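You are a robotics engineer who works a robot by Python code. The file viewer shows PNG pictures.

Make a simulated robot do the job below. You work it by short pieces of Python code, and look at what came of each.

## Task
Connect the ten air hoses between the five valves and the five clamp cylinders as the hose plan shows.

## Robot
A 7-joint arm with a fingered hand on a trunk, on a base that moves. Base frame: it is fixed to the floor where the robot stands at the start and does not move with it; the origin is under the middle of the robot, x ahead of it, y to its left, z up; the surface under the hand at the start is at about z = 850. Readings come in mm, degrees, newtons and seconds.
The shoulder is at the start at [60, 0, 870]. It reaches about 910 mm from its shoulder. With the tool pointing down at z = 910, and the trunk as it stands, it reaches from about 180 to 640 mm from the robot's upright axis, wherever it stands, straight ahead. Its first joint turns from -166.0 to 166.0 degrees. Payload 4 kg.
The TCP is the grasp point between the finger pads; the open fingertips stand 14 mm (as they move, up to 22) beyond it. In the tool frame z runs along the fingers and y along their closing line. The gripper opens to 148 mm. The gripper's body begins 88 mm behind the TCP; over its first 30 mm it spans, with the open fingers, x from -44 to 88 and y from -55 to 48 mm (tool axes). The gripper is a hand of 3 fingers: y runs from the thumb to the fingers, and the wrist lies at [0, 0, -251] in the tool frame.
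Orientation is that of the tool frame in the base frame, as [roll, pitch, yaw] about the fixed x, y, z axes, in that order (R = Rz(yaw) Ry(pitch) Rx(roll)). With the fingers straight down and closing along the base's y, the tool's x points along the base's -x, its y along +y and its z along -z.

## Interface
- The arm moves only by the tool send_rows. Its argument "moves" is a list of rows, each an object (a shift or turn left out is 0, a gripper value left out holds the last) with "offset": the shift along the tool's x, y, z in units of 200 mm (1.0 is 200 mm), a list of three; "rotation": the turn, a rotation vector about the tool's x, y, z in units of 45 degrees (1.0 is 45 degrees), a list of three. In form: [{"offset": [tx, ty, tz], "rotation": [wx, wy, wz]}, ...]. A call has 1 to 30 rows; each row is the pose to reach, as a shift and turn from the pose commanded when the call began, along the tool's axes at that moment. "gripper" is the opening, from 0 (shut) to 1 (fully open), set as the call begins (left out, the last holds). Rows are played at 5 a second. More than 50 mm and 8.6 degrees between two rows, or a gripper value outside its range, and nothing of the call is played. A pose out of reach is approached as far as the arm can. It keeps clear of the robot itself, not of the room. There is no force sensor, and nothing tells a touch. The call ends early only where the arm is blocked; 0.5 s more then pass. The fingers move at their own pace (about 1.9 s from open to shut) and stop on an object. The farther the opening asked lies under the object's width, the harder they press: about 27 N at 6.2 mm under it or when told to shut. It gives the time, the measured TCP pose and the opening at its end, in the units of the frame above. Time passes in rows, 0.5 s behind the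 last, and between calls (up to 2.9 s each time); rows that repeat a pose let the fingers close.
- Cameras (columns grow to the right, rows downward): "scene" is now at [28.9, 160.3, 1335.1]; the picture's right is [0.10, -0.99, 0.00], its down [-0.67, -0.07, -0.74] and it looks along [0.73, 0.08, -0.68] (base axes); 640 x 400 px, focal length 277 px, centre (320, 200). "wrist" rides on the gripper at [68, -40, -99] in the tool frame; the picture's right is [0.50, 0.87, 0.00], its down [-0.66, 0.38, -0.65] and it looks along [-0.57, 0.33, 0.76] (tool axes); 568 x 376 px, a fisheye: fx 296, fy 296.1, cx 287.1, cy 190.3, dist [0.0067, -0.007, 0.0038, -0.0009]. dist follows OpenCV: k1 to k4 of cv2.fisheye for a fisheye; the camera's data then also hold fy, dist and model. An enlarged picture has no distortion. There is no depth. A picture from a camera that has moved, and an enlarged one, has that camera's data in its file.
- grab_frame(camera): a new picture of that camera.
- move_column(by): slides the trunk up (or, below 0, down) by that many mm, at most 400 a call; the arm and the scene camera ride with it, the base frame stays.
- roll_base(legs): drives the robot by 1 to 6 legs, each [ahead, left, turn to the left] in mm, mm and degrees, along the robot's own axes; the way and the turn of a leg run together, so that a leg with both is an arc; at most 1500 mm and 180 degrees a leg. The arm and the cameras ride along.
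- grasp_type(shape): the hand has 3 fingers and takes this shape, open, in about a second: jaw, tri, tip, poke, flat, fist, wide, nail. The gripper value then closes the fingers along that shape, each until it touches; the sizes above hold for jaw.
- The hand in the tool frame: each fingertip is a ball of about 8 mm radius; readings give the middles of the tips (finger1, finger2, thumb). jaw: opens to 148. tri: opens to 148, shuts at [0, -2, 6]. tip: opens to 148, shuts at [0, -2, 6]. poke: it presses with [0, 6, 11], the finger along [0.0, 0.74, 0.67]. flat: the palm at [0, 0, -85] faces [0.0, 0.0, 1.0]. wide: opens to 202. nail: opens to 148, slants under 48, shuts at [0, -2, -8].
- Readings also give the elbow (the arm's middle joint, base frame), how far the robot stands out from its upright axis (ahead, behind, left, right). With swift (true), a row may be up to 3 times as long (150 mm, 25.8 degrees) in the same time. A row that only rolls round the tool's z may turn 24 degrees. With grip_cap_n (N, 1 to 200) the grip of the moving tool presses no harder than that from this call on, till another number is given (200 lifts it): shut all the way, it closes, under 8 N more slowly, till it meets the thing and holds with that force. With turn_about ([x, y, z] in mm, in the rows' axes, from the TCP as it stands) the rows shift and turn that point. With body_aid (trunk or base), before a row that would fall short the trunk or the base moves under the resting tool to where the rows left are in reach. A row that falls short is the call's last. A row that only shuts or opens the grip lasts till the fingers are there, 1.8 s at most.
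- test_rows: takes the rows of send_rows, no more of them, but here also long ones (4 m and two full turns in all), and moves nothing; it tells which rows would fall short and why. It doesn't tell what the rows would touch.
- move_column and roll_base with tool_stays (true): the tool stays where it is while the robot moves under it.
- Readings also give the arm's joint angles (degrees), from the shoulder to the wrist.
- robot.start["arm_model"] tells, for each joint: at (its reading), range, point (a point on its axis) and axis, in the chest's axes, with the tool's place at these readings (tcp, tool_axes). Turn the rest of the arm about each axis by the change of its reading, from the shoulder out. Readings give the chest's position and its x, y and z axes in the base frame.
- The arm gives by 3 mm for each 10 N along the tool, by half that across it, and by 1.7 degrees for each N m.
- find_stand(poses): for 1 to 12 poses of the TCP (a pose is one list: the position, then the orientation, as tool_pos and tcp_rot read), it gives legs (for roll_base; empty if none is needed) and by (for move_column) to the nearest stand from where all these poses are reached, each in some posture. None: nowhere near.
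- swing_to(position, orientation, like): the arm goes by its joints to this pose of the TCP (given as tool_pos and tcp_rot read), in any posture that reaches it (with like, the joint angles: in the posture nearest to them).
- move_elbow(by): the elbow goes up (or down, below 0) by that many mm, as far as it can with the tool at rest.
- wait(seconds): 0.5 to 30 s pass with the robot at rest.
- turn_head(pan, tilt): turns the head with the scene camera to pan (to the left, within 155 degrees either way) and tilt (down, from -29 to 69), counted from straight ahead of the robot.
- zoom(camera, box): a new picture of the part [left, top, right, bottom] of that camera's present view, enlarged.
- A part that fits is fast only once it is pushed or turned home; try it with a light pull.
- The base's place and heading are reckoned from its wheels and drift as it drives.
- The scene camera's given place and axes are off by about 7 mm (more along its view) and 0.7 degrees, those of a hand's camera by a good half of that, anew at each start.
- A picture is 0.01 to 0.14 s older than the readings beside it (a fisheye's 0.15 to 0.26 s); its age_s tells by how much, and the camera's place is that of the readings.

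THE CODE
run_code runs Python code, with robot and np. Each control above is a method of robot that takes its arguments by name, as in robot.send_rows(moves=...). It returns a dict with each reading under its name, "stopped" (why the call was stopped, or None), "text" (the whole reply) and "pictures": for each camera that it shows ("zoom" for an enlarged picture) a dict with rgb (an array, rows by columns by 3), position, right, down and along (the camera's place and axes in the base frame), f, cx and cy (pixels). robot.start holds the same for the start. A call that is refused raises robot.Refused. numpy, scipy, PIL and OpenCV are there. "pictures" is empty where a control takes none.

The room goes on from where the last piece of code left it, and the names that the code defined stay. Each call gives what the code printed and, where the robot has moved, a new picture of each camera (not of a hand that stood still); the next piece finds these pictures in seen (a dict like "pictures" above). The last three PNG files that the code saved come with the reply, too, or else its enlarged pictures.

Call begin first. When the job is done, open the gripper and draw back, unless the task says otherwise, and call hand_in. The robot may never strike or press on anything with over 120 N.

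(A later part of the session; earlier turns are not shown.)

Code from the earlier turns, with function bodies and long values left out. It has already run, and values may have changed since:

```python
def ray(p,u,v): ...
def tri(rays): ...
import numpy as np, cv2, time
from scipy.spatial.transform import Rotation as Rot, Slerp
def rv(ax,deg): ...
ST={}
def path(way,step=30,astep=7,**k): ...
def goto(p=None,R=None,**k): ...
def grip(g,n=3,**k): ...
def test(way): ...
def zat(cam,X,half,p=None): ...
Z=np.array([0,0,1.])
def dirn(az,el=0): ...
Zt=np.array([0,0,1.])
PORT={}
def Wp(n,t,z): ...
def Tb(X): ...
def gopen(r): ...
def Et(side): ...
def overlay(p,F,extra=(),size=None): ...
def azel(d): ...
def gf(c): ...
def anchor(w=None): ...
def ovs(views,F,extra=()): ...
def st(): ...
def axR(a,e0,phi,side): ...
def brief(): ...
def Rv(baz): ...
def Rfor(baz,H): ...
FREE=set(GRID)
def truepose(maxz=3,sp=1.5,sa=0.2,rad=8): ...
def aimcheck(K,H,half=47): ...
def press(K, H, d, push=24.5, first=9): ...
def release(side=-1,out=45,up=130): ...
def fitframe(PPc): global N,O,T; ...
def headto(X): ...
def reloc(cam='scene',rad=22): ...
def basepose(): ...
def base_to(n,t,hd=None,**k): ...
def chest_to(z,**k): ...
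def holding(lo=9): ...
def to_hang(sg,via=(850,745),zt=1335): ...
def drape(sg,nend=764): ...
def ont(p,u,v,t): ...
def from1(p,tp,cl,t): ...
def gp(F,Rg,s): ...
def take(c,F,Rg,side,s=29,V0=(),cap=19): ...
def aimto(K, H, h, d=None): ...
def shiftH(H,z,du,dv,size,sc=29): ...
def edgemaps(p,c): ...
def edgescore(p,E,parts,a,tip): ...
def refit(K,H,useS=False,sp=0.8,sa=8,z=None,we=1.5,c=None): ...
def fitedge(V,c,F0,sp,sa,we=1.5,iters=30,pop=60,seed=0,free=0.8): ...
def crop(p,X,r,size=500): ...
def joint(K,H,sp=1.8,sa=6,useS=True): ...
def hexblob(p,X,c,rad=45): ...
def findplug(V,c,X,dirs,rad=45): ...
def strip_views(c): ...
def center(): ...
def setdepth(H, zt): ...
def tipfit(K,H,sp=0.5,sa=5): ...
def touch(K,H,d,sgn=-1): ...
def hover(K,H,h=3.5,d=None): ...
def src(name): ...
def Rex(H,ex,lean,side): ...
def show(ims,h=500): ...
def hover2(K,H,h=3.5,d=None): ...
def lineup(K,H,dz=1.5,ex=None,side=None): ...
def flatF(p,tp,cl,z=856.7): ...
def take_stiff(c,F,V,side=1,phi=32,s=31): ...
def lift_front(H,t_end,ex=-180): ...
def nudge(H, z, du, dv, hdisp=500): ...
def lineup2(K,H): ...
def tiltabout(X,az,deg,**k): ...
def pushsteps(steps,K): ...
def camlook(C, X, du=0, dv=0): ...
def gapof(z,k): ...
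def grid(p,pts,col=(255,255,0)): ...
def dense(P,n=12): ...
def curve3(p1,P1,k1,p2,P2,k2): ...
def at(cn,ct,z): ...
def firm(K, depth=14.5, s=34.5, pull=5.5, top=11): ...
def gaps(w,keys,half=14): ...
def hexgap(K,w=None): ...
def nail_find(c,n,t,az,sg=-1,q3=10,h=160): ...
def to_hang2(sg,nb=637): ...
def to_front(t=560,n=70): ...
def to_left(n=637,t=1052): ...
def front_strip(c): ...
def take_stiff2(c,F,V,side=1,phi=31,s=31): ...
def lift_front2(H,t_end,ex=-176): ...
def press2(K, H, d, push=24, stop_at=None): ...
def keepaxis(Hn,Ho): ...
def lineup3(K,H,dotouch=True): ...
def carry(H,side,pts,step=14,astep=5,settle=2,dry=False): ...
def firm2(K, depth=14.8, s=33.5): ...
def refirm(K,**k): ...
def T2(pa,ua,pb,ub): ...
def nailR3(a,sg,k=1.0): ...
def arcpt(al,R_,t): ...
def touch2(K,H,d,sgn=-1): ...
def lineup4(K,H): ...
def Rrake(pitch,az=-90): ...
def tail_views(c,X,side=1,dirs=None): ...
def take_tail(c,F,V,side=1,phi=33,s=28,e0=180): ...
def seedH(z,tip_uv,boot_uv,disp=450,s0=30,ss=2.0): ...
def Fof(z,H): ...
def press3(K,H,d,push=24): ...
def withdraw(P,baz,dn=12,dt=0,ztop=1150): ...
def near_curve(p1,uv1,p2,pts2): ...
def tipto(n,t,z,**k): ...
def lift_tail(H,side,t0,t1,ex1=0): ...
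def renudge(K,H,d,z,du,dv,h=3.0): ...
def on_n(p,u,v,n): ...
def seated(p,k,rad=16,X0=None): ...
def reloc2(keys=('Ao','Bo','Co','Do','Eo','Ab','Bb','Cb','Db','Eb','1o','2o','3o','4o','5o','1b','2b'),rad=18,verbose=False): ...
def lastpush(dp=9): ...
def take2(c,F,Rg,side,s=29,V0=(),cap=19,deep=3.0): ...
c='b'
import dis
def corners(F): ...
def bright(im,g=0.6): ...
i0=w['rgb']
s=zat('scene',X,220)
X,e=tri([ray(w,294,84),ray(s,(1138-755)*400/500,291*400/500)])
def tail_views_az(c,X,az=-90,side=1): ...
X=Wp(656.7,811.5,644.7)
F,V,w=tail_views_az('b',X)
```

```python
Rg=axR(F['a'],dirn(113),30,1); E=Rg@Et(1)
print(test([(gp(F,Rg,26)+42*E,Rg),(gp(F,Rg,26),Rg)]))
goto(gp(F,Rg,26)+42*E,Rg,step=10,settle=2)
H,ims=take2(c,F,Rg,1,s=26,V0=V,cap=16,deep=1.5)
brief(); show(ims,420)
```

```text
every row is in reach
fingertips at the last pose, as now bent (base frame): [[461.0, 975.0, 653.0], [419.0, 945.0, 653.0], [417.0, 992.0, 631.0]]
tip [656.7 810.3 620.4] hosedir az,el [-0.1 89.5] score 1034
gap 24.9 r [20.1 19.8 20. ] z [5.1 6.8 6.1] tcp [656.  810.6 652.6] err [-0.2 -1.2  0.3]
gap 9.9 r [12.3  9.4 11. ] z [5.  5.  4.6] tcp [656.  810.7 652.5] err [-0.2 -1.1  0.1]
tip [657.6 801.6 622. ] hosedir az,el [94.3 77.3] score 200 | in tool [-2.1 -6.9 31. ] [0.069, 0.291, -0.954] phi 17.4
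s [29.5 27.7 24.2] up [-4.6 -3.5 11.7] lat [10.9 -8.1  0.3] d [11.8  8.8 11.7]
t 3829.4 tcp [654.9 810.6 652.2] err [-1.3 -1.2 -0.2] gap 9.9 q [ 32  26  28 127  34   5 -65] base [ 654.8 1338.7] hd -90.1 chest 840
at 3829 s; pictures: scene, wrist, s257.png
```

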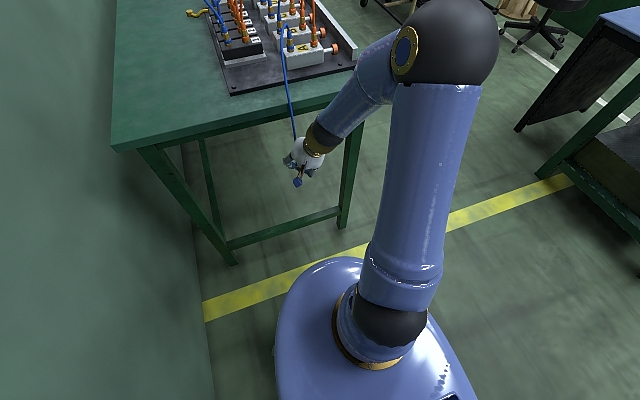

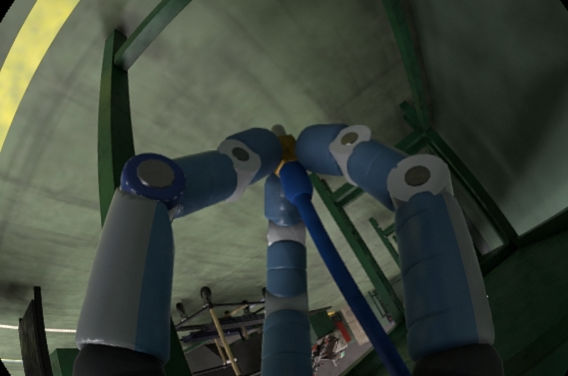

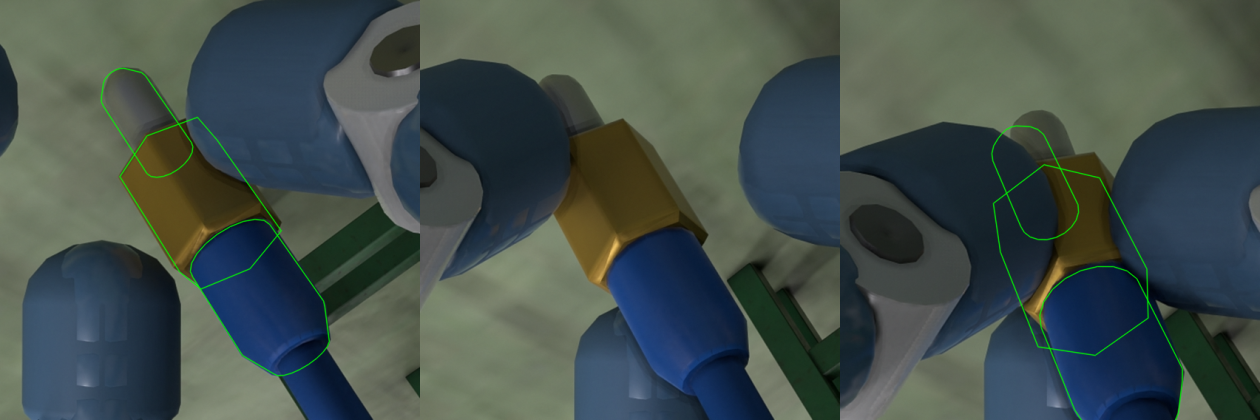

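```python
robot.wait(seconds=4); w=anchor(); grip(0,2); st()
zw=zat('wrist',w['toolp']+w['toolR']@[0,-1,8],56,w)
show([bright(zw['rgb'],.75)],700)
```

```text
gap 9.9 r [12.3 10.6 11. ] z [5.  3.9 4.6] tcp [656.  810.7 652.5] err [0. 0. 0.]
at 3834 s; pictures: scene, wrist, s258.png
```

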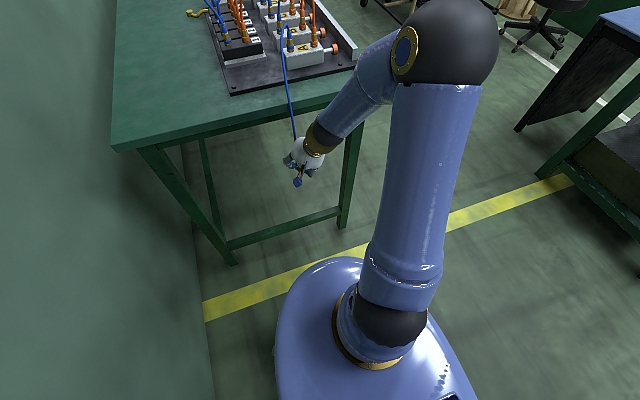

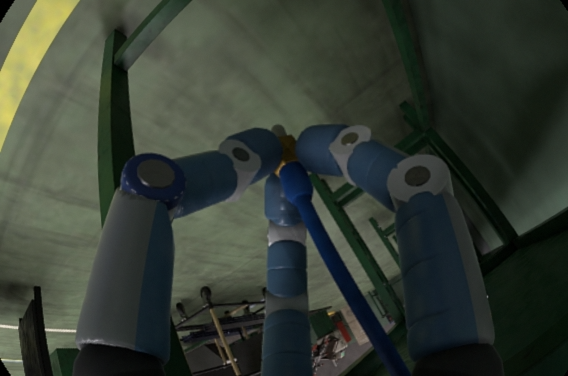

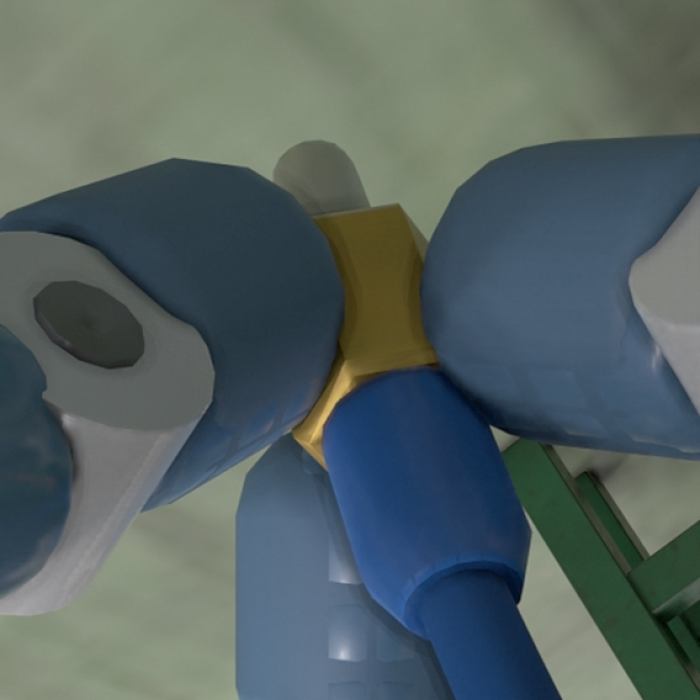

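```python
K='3b'
H0=seedH(zw,(314,177),(466,598),700,27,2.5)
H,ims=refit(K,H0,z=zw,sp=.8,sa=4)
w=gf('wrist'); print(Tb(w['toolp']+w['toolR']@H[0]),azel(w['toolR']@H[1]))
print(np.degrees(Rot.from_matrix(Rex(H,-67,0,1)@ST['cR'].T).as_rotvec()))
p1=[(660,815,650,-72,-8),(665,845,720,-85,0),(680,865,820,-100,12),(690,865,900,-108,22)]
carry(H,1,p1,dry=True)
show(ims,500)
```

```text
seed [ 1.4 -6.3 31. ] phi 15.7 [-0.   0.3 27.   1.   1. ] [-0.2  0.1 -0.4  0.1  0.   1.5  1.4]
refit tip [ 0.9 -5.9 31.1] moved [-0.4  0.4  0.1] turn 0.8 phi 15.4 score 298
[660.6 801.9 622.4] [111.2  76.4]
[11.3  7.8  0. ]
every row is in reach
fingertips at the last pose, as now bent (base frame): [[460.0, 1017.0, 925.0], [440.0, 1019.0, 925.0], [451.0, 1035.0, 927.0]]
at 3834 s; pictures: scene, wrist, s259.png
```

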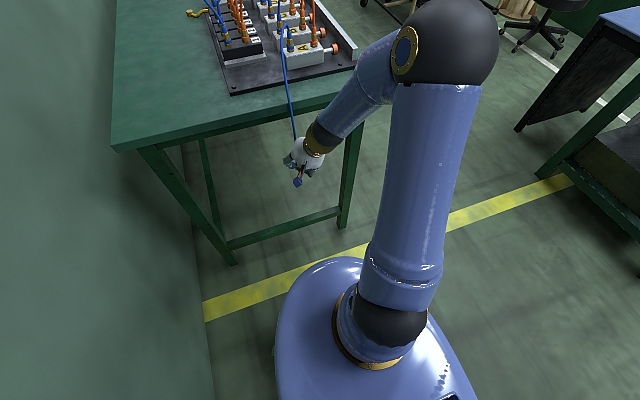

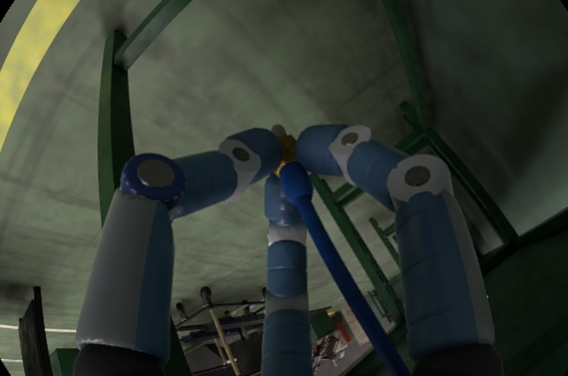

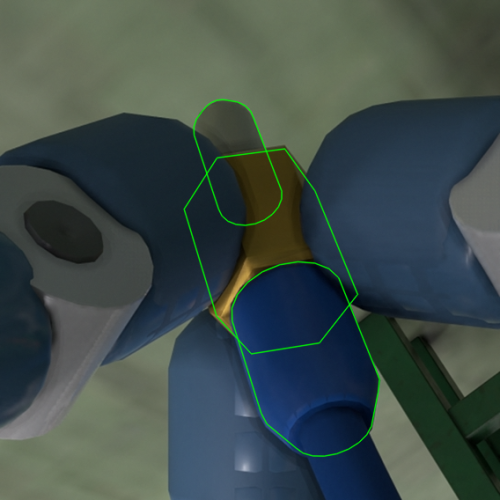

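```python
p1=[(660,815,650,-72,-8),(668,850,720,-85,0),(685,885,820,-100,12),(700,895,900,-108,22)]
carry(H,1,p1,dry=True); carry(H,1,p1); st()
chest_to(1145,tool_stays=True); anchor(); st(); holding(5)
p2=[(705,860,1030,-115,28),(705,790,1120,-125,26)]
carry(H,1,p2,dry=True)
X=Wp(660,780,980); headto(X); s=zat('scene',X,220); w=gf('wrist'); zw=zat('wrist',w['toolp']+w['toolR']@[0,-1,8],56,w)
show([s['rgb'],overlay(zw,Fof(zw,H))],520)
```

```text
every row is in reach
fingertips at the last pose, as now bent (base frame): [[463.0, 1049.0, 925.0], [443.0, 1050.0, 924.0], [454.0, 1066.0, 926.0]]
t 3839.0 tcp [695.2 888.4 929.6] err [-0.8  2.1 -0.6] gap 10.0 q [-13  10 -11  85   5  92  21] base [ 654.8 1338.7] hd -90.1 chest 840 
gap 10.0 r [14.  10.6 11. ] z [4.7 3.9 4.6] tcp [696.  888.1 929.6] err [-0.   1.8 -0.6]
gap 10.1 r [14.  11.5 11. ] z [4.7 4.5 4.6] tcp [696.7 886.9 930.1] err [0. 0. 0.]
every row is in reach
fingertips at the last pose, as now bent (base frame): [[485.0, 943.0, 1144.0], [466.0, 952.0, 1144.0], [482.0, 963.0, 1147.0]]
at 3845 s; pictures: scene, wrist, s260.png
```

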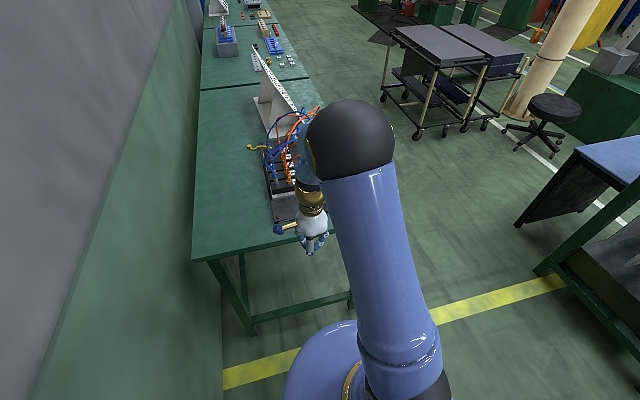

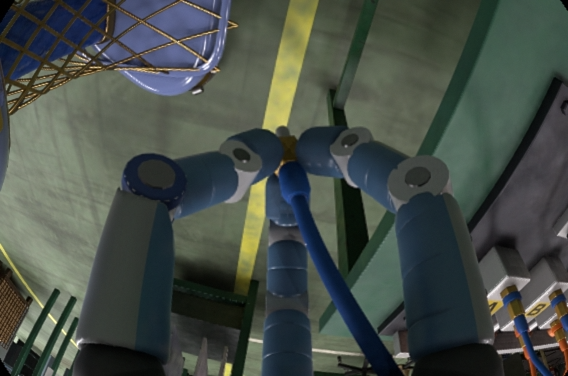

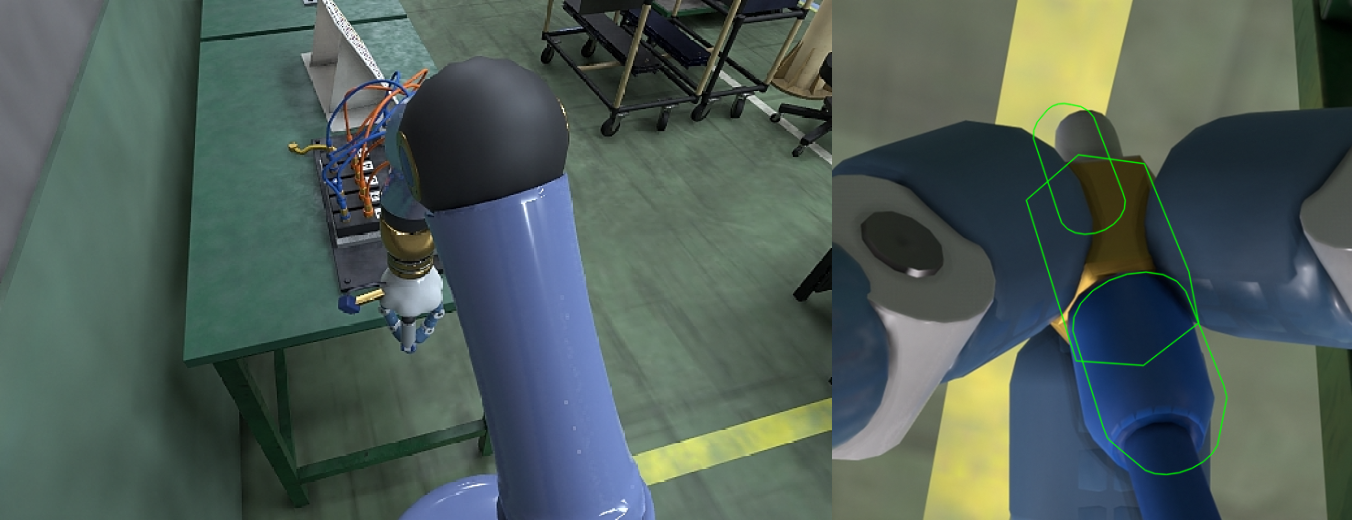

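```python
p2=[(705,865,1030,-115,32),(705,800,1115,-125,32)]
carry(H,1,p2,dry=True); carry(H,1,p2); st()
base_to(810,1120,tool_stays=True); anchor(); st(); holding(5)
p3=[(715,700,1170,-150,28),(735,610,1175,-180,26)]
carry(H,1,p3,dry=True)
X=Wp(680,700,1080); headto(X); s=zat('scene',X,220); w=gf('wrist'); zw=zat('wrist',w['toolp']+w['toolR']@[0,-1,8],56,w)
show([s['rgb'],overlay(zw,Fof(zw,H))],520)
```

```text
every row is in reach
fingertips at the last pose, as now bent (base frame): [[482.0, 950.0, 1137.0], [463.0, 959.0, 1137.0], [479.0, 970.0, 1142.0]]
t 3849.1 tcp [ 694.3  792.  1143.6] err [-1.4  3.3  0.5] gap 10.0 q [ -8  35 -14  65  16  95  30] base [ 654.8 1338.7] hd -90.1 chest 1144 
gap 10.0 r [14.  11.5 11. ] z [4.7 4.5 4.6] tcp [ 695.   791.  1142.9] err [-0.7  2.3 -0.2]
t 3855.4 tcp [ 700.4  782.  1143.8] err [0. 0. 0.] gap 9.7 q [  4   3 -22 111   4  83   8] base [ 815.3 1112.8] hd -90.1 chest 1144 
gap 9.7 r [12.7 11.3 11. ] z [4.7 5.5 4.6] tcp [ 701.6  781.9 1144. ] err [0. 0. 0.]
every row is in reach
fingertips at the last pose, as now bent (base frame): [[539.0, 779.0, 1198.0], [534.0, 799.0, 1198.0], [553.0, 794.0, 1201.0]]
at 3857 s; pictures: scene, wrist, s261.png
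```

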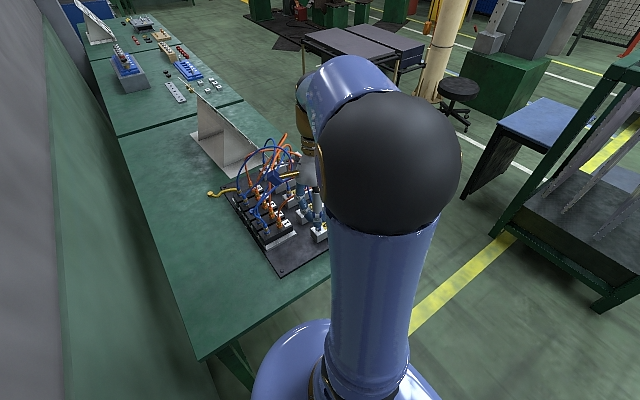

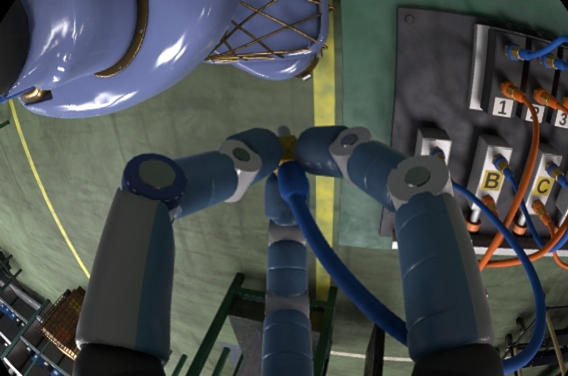

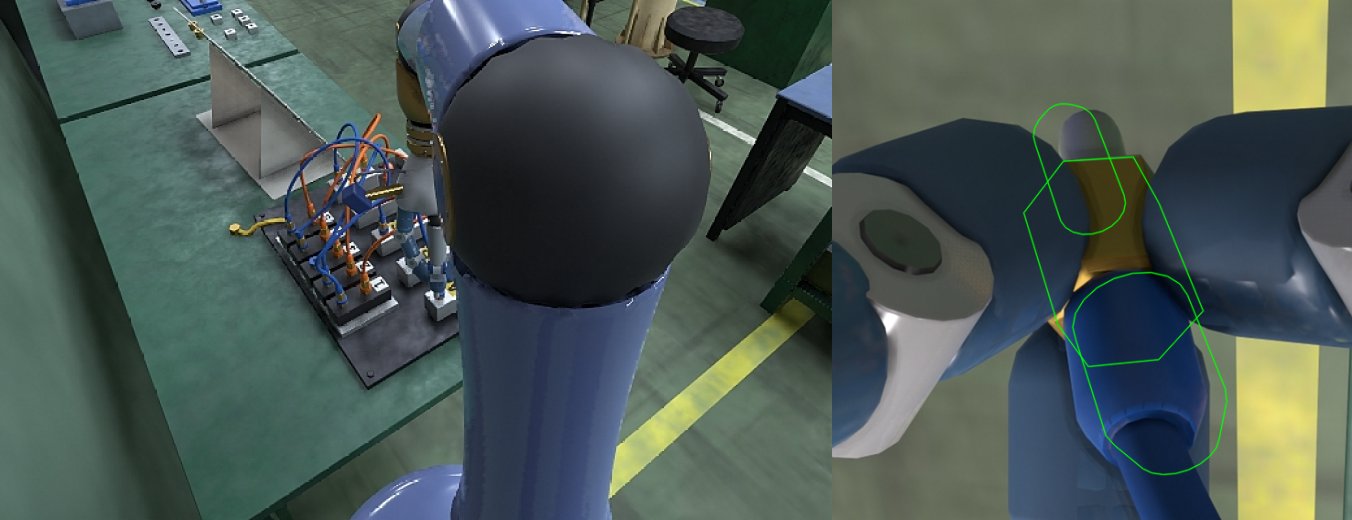

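```python
p3=[(725,705,1165,-150,28),(750,615,1172,-180,26),(780,545,1140,-200,20)]
carry(H,1,p3,dry=True); carry(H,1,p3); st()
X=Wp(700,570,1060); headto(X); s=zat('scene',X,200); w=gf('wrist'); zw=zat('wrist',w['toolp']+w['toolR']@[0,-1,8],56,w)
show([s['rgb'],overlay(zw,Fof(zw,H))],560)
```

```text
every row is in reach
fingertips at the last pose, as now bent (base frame): [[595.0, 732.0, 1165.0], [598.0, 751.0, 1164.0], [614.0, 740.0, 1166.0]]
t 3861.3 tcp [ 772.   549.1 1168.9] err [-0.5  0.2 -1.6] gap 9.9 q [ -9  26 -24  74  15  81  95] base [ 815.4 1112.9] hd -90.1 chest 1144 
gap 9.9 r [12.6 11.3 11. ] z [4.3 5.5 4.6] tcp [ 772.6  548.2 1169.5] err [ 0.2 -0.7 -1. ]
at 3862 s; pictures: scene, wrist, s262.png
```

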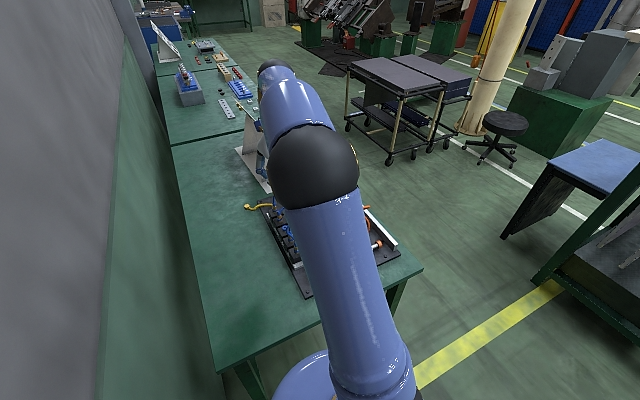

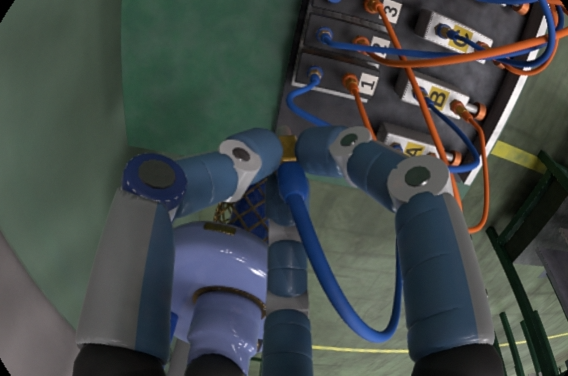

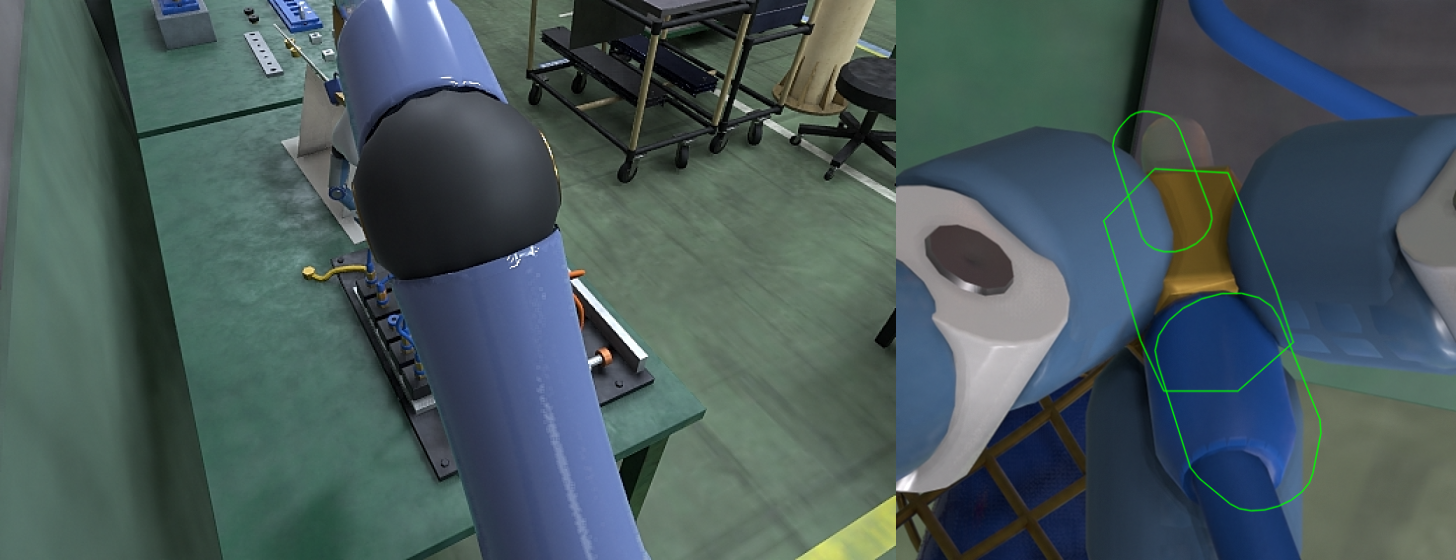

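```python
H0=seedH(zw,(280,150),(340,470),560,26,2.0)
H2,ims=refit(K,H0,z=zw,sp=.8,sa=4)
base_to(830,1060,tool_stays=True); anchor(); st()
Hc=H; p4=[(795,495,1090,-200,14)]
carry(Hc,1,p4,dry=True); carry(Hc,1,p4)
w=gf('wrist'); z3=zat('wrist',PORT[K]+20*Z,90,w)
show(ims+[overlay(z3,None,[PORT[k] for k in ('3b','4b','2b','3o')])],560)
```

```text
seed [ 1.4 -2.7 32.2] phi 7.7 [-0.   0.1 27.4  0.8  0.6] [-0.2  0.1 -0.3  0.2  0.7  1.1  0.9]
refit tip [ 1.6 -2.8 32.1] moved [ 0.2 -0.2 -0.1] turn 1.1 phi 8.1 score 313
t 3864.0 tcp [ 771.6  549.9 1169.2] err [0. 0. 0.] gap 10.0 q [-11  17 -26  88  12  77  93] base [ 828.7 1058. ] hd -90.3 chest 1144 
gap 10.0 r [12.6 11.3 11. ] z [4.3 5.5 4.6] tcp [ 771.7  548.9 1168.9] err [0. 0. 0.]
every row is in reach
fingertips at the last pose, as now bent (base frame): [[625.0, 686.0, 1117.0], [627.0, 706.0, 1117.0], [643.0, 695.0, 1117.0]]
t 3865.7 tcp [ 790.3  499.1 1120.7] err [-0.2  1.3 -0.5] gap 10.0 q [-13  28 -24  81  10  74  98] base [ 828.6 1058.2] hd -90.3 chest 1144
at 3866 s; pictures: scene, wrist, s263.png
```

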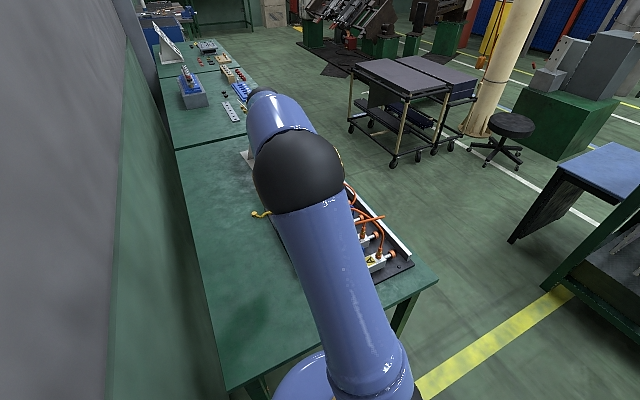

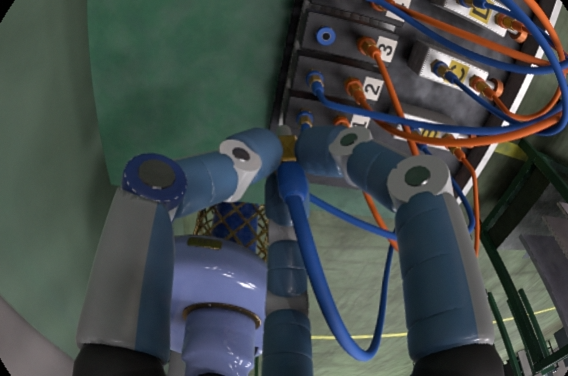

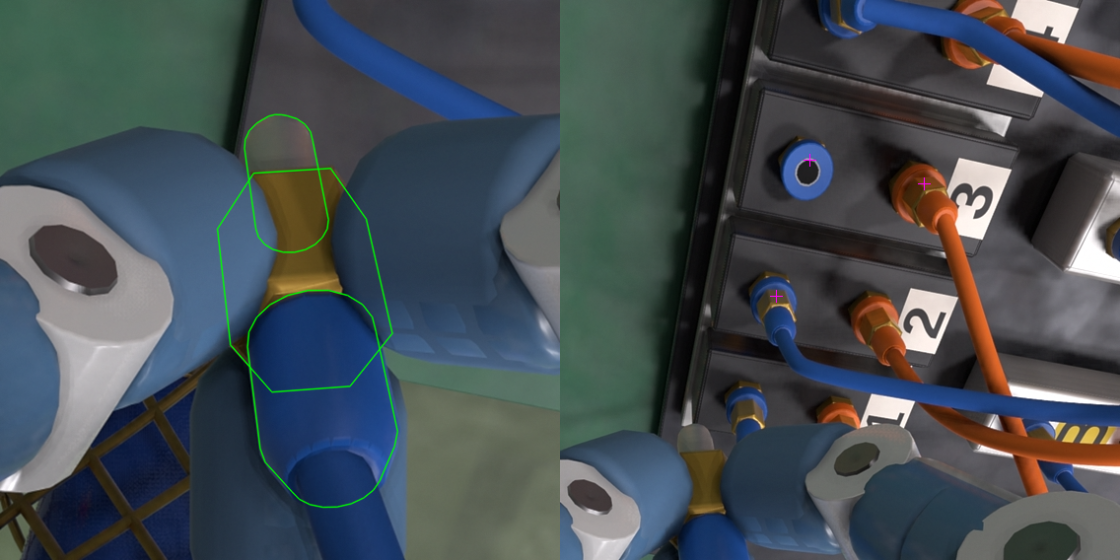

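```python
_=reloc('wrist'); H=H2
p5=[(800,478,1030,-192,8),(792,473,975,-184,3),(765,472,955,-182,0)]
carry(H,1,p5,dry=True); carry(H,1,p5,step=8); st()
headto(PORT[K]+60*Z); s=zat('scene',PORT[K]+70*Z,130); w=gf('wrist'); zw=zat('wrist',w['toolp']+w['toolR']@[0,-1,10],56,w)
show([s['rgb'],bright(overlay(zw,Fof(zw,H)),.75)],560)
```

```text
frame from 1 shift [-0.3  3.8] turn 0.00 res 0.00
every row is in reach
fingertips at the last pose, as now bent (base frame): [[609.0, 658.0, 984.0], [605.0, 678.0, 984.0], [623.0, 672.0, 982.0]]
t 3870.2 tcp [766.5 474.3 986.4] err [-0.2  1.7 -0.8] gap 10.0 q [-11  40 -21  85   7  58  83] base [ 829.  1054.3] hd -90.3 chest 1144 
gap 10.0 r [12.6 11.4 11. ] z [4.3 5.5 4.6] tcp [767.  474.5 986.9] err [ 0.4  1.9 -0.4]
at 3871 s; pictures: scene, wrist, s264.png
```

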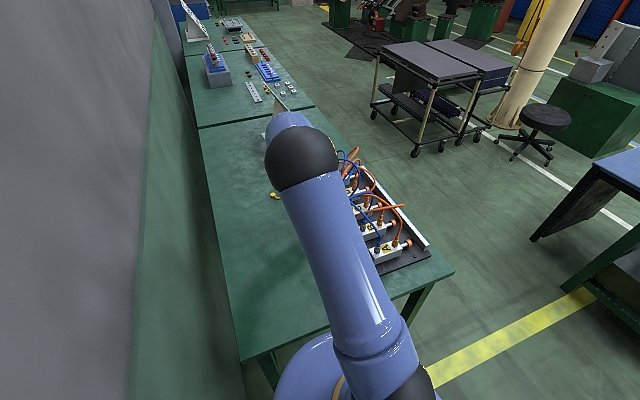

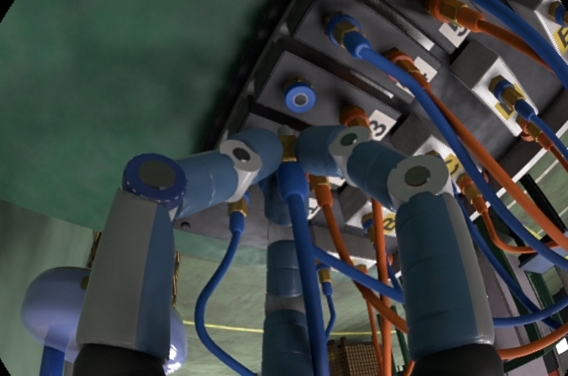

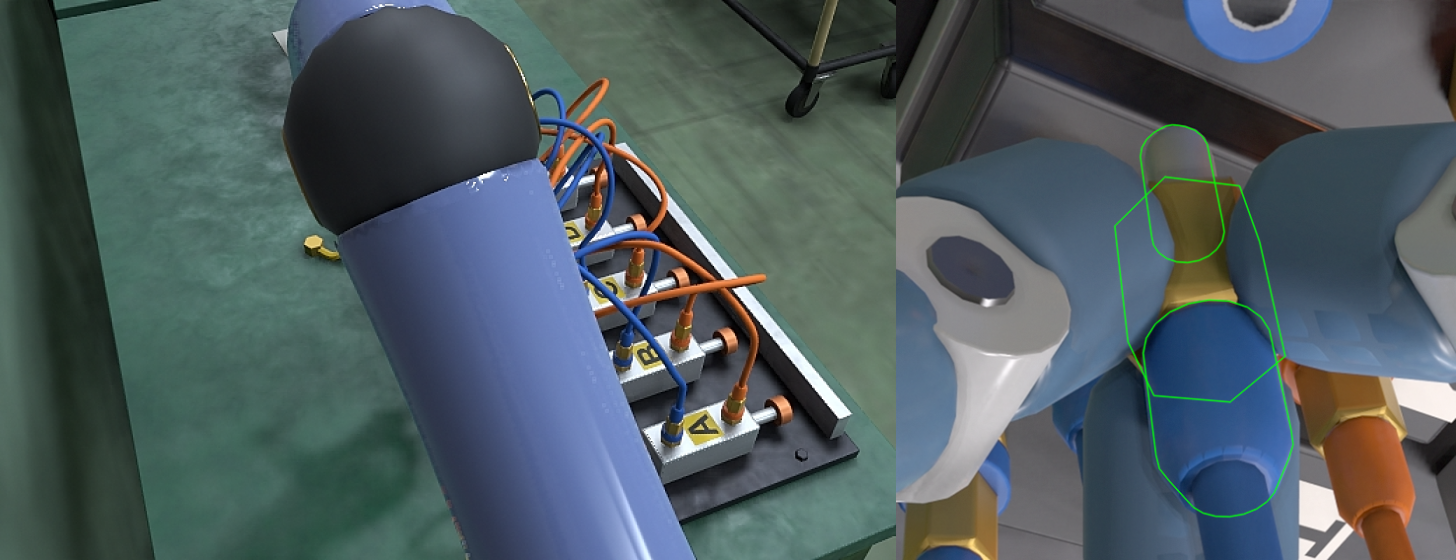

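```python
p6=[(751,472,938,-182,0)]
carry(H,1,p6,dry=True); carry(H,1,p6,step=6)
H,d,z,ims=lineup4(K,H); brief()
show([bright(i,.75) for i in ims[:2]]+[bright(z['rgb'],.7)],480)
```

```text
every row is in reach
fingertips at the last pose, as now bent (base frame): [[595.0, 655.0, 967.0], [592.0, 676.0, 967.0], [610.0, 669.0, 965.0]]
t 3872.5 tcp [753.2 474.7 968.4] err [ 0.6  2.1 -1.8] gap 10.0 q [-10  42 -21  85   7  56  81] base [ 829.  1054.3] hd -90.3 chest 1144 
aim 3b ports 1 pnp [-1.3 -0.7  0.1] ring shift [-0.1  0.1] (241) tip-hole [ 1.3 -0.1 20.9] tilt 0.2
aim 3b ports 0 pnp [0. 0. 0.] ring shift [0.1 0. ] (207) tip-hole [ 0.7 -0.  10.6] tilt 0.2
[(4, 0.9), (1.5, 1.1), (-1, 2.3)]
touch at -1 give 2.3 ports 0 tip in tool [ 1.6 -2.8 32.1] -> [ 1.4 -2.7 32.5]
aim 3b ports 0 pnp [0. 0. 0.] ring shift [-0.6  0.1] (183) tip-hole [5.9 2.9 5.8] tilt 0.2
aim 3b ports 0 pnp [0. 0. 0.] ring shift [ 0.6 -0.4] (183) tip-hole [-0.1  0.9  1.9] tilt 0.5
t 3878.5 tcp [751.1 473.7 950.5] err [ 0.2  0.9 -1.3] gap 10.0 q [ -9  44 -21  85   7  54  81] base [ 829.  1054.3] hd -90.3 chest 1144
at 3879 s; pictures: scene, wrist, s265.png
```

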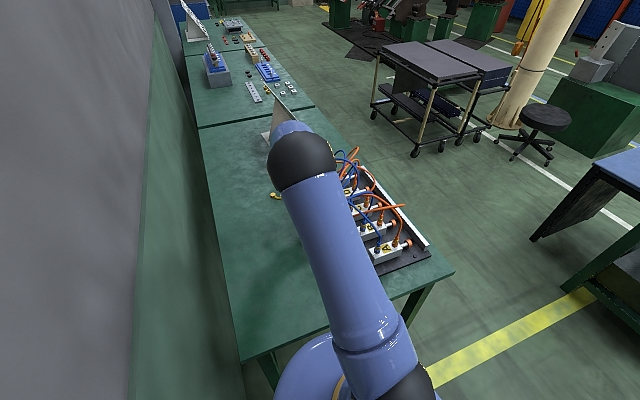

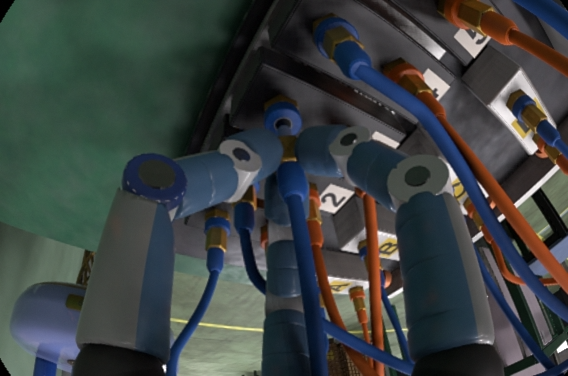

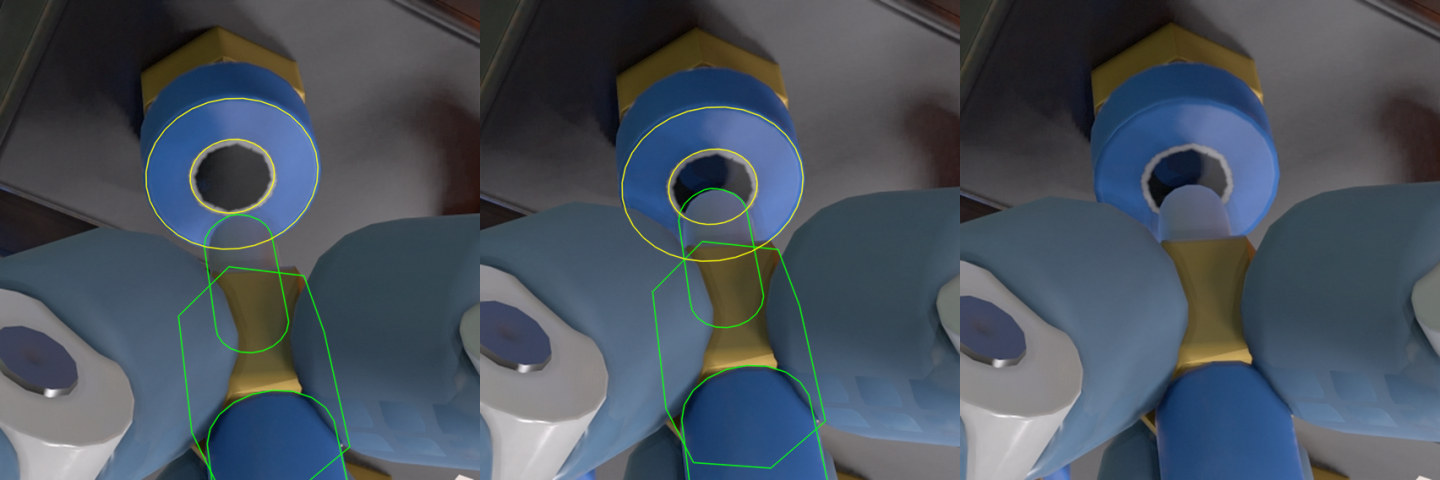

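```python
ok,im=press3(K,H,d); print(ok); st(); brief()
w=gf('wrist'); zz=zat('wrist',PORT[K]+8*Z,47,w)
show([bright(zz['rgb'])],560)
```

```text
cmd 7.0 reached 4.4 lateral [0.1 0.8] gap 10.0
  cmd 12.0 reached 8.7 lateral [-0.1  1. ] gap 9.8
  cmd 18.0 reached 12.0 lateral [-0.3  0.2] gap 10.4
  cmd 22.0 reached 16.1 lateral [-0.4  0.9] gap 10.5
  cmd 12.4 reached 13.1 lateral [-1.1  1.1] gap 10.0
  cmd 23.1 reached 16.7 lateral [0.1 0.7] gap 10.3
False
gap 10.4 r [12.6  9.7 11. ] z [4.3 5.2 4.6] tcp [751.  472.7 933. ] err [ 0.1  0.8 -1.2]
t 3887.7 tcp [749.9 473.2 932.9] err [-1.1  1.2 -1.3] gap 10.4 q [ -9  46 -21  85   8  52  81] base [ 829.  1054.3] hd -90.3 chest 1145
at 3888 s; pictures: scene, wrist, s266.png
```

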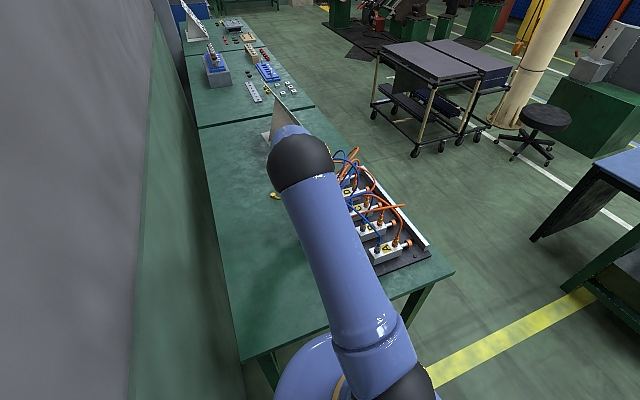

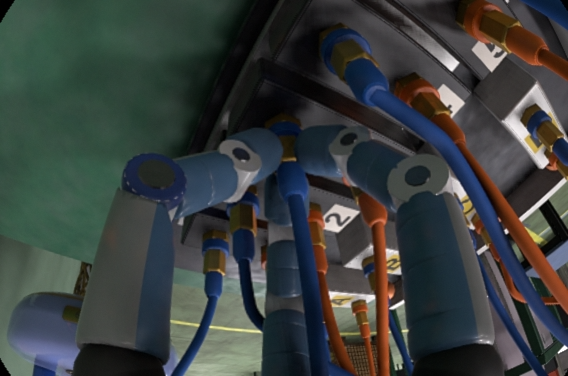

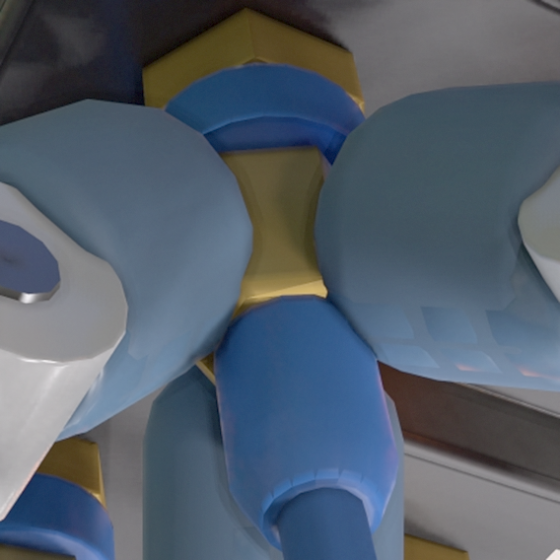

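```python
FREE.discard(K)
try:
    w_,x_,out_=truepose(); print('truepose',x_,len(out_))
except Exception as e: print('ERR',e); out_=None
_truepose=truepose
def truepose(*a,**k): return gf('wrist'),np.zeros(6),{}
ims=refirm(K); brief()
show([bright(i) for i in ims],450)
```

```text
truepose [0. 0. 0. 0. 0. 0.] 0
centre by [ 1.2 -0.1 -0.4] ports 0
  5.0 moved 0.8 force ~14 5.8
  10.5 moved 1.4 force ~30 6.3
t 3899.7 tcp [747.8 472.6 938.2] err [-1.9  0.2  0.2] gap 25.1 q [ -2  44 -16  87  14  52  74] base [ 829.  1054.3] hd -90.3 chest 1143
at 3900 s; pictures: scene, wrist, s267.png
```

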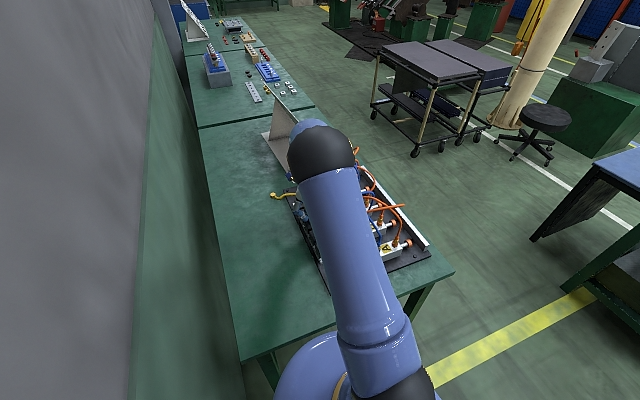

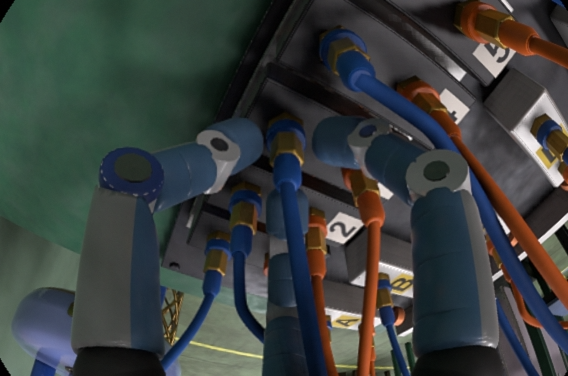

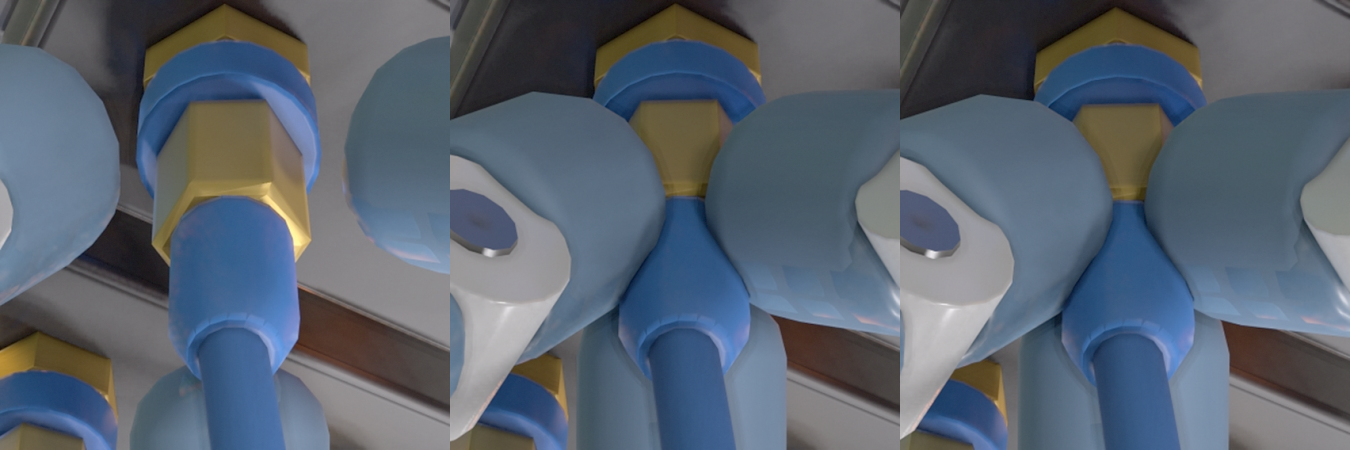

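```python
withdraw(PORT[K],0,45,0); w=gf('wrist'); i0=w['rgb']
goto(Wp(860,480,1120),ST['cR'],step=15,settle=2); brief()
print(' '.join(i.argrepr for i in dis.get_instructions(camlook) if i.argrepr))
print(' '.join(i.argrepr for i in dis.get_instructions(gaps) if i.argrepr))
headto(Wp(680,500,980)); s=zat('scene',Wp(680,500,980),230); show([i0,s['rgb']],520)
```

```text
t 3903.3 tcp [ 793.9  472.8 1078.8] err [-0.7  0.5  0.8] gap 24.9 q [ -9  33 -18  79  10  70  82] base [ 829.  1054.3] hd -90.3 chest 1143 
t 3905.0 tcp [ 859.3  481.7 1121. ] err [-0.7  1.7  1. ] gap 24.9 q [-16  29 -18  77   9  75  90] base [ 829.  1054.3] hd -90.3 chest 1143 
azel + NULL np array + NULL|self X C - az, el dirn + NULL az, du - el, dv - al unit + NULL np cross + NULL|self al Z r np cross + NULL|self al, r dn np c_ r, dn al np c_ CR CD CA T @ R np array + NULL|self C R CAMC @ - R
ims keys to L2 k zat + NULL 'wrist' PORT k 3 Z * + half, w z crop + NULL z PORT k 3 Z * + int + NULL 20 z 'f' * np linalg norm + NULL|self PORT k z 'position' - / 400 'rgb' None None -1 None None -1 copy + NULL|self im cv2 putText + NULL|self im, k (8, 36) 0 1.2 (255, 255, 0) 2 ims append + NULL|self im to L1 ims
at 3906 s; pictures: scene, wrist, s268.png
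```

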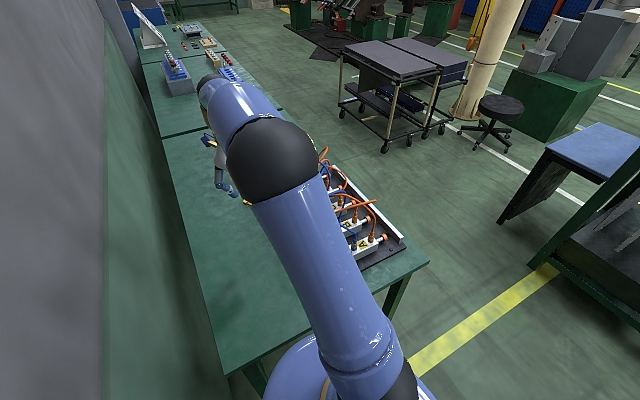

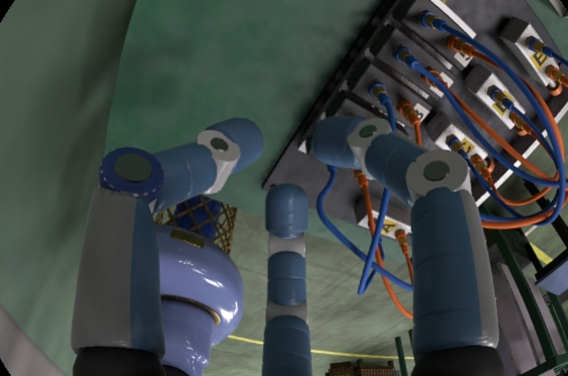

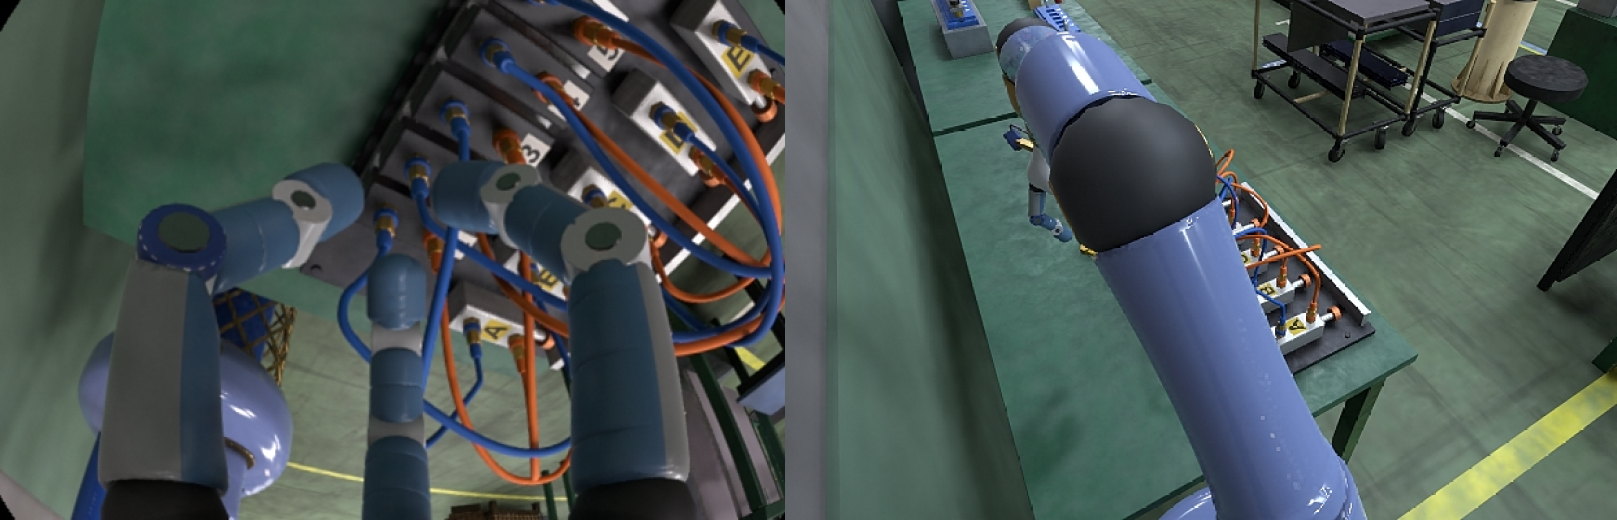

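```python
P,R=camlook(Wp(955,640,925),Wp(730,472,916),0,-18)
print('tcp',Tb(P),'z',azel(R[:,2]),'wrist',Tb(P-251*R[:,2]))
way=[(Wp(880,540,1100),Rv(-20)),(P+110*Z,R),(P,R)]
print(test(way))
```

```text
tcp [859.9 568.6 952.4] z [-143.3  -24.7] wrist [1042.6  704.9 1057.5]
every row is in reach
fingertips at the last pose, as now bent (base frame): [[696.0, 772.0, 941.0], [674.0, 774.0, 969.0], [669.0, 794.0, 942.0]]
at 3906 s; pictures: scene, wrist
```

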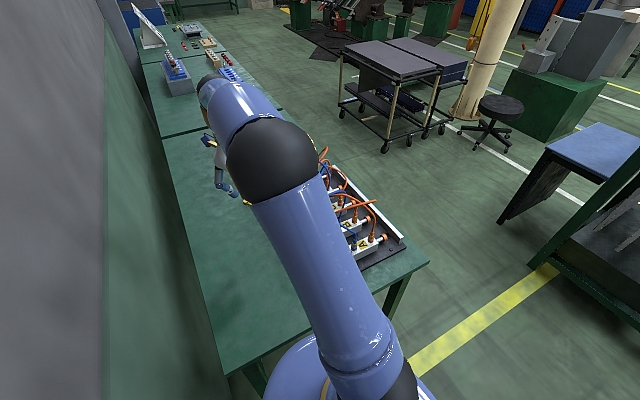

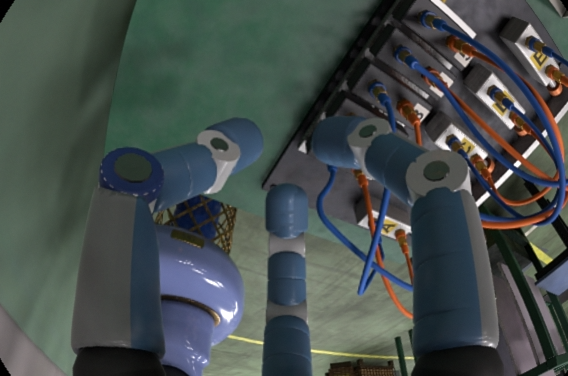

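```python
print([k for k in ST['r'].keys()])
path(way[:2],step=20,settle=1); brief()
ek=[k for k in ST['r'] if 'elbow' in k][0]; print('elbow',Tb(np.array(ST['r'][ek],float)))
goto(P,R,step=15,settle=3); robot.wait(seconds=1); w=gf('wrist'); brief()
ims=gaps(w,['1b','2b','3b','4b','5b','1o','2o','3o','4o','5o'],16)
from PIL import Image
def sheet(ims,cols=5,sz=300):
    ims=[cv2.resize(bright(i,.75),(sz,sz),interpolation=cv2.INTER_AREA) for i in ims]
    while len(ims)%cols: ims.append(np.zeros_like(ims[0]))
    im=np.vstack([np.hstack(ims[i:i+cols]) for i in range(0,len(ims),cols)]); show([im],im.shape[0])
sheet(ims)
```

```text
['stopped', 'text', 't', 'tool_pos', 'tcp_rot', 'finger_gap', 'shape', 'fingertips', 'joint angles', 'elbow', "joints allow a turn about the tool's z of", 'trunk travel left (down, up)', 'robot x, y, heading', 'stands out', 'chest position', 'chest axes', 'head pan, tilt', 'pictures']
t 3910.4 tcp [ 861.3  569.3 1063.1] err [1.4 0.7 0.7] gap 24.9 q [-49  25 -14 127 -75  63  88] base [ 829.  1054.3] hd -90.3 chest 1143 
elbow [ 955.1  874.8 1433.2]
t 3912.7 tcp [860.8 567.8 953.7] err [ 0.9 -0.8  1.3] gap 24.9 q [-48  43 -13 125 -80  57 105] base [ 829.  1054.3] hd -90.3 chest 1143 
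Traceback (most recent call last):
  File "code404", line 11, in <module>
    sheet(ims)
    ~~~~~^^^^^
  File "code404", line 10, in sheet
    im=np.vstack([np.hstack(ims[i:i+cols]) for i in range(0,len(ims),cols)]); show([im],im.shape[0])
                                                                              ~~~~^^^^^^^^^^^^^^^^^^
  File "code404", line 9, in sheet
    while len(ims)%cols: ims.append(np.zeros_like(ims[0]))
          ~~~~~~~~^~~~~
TypeError: unsupported operand type(s) for %: 'int' and 'str'
at 3914 s; pictures: scene, wrist, 5411_zoom.png, 5412_zoom.png, 5413_zoom.png
```

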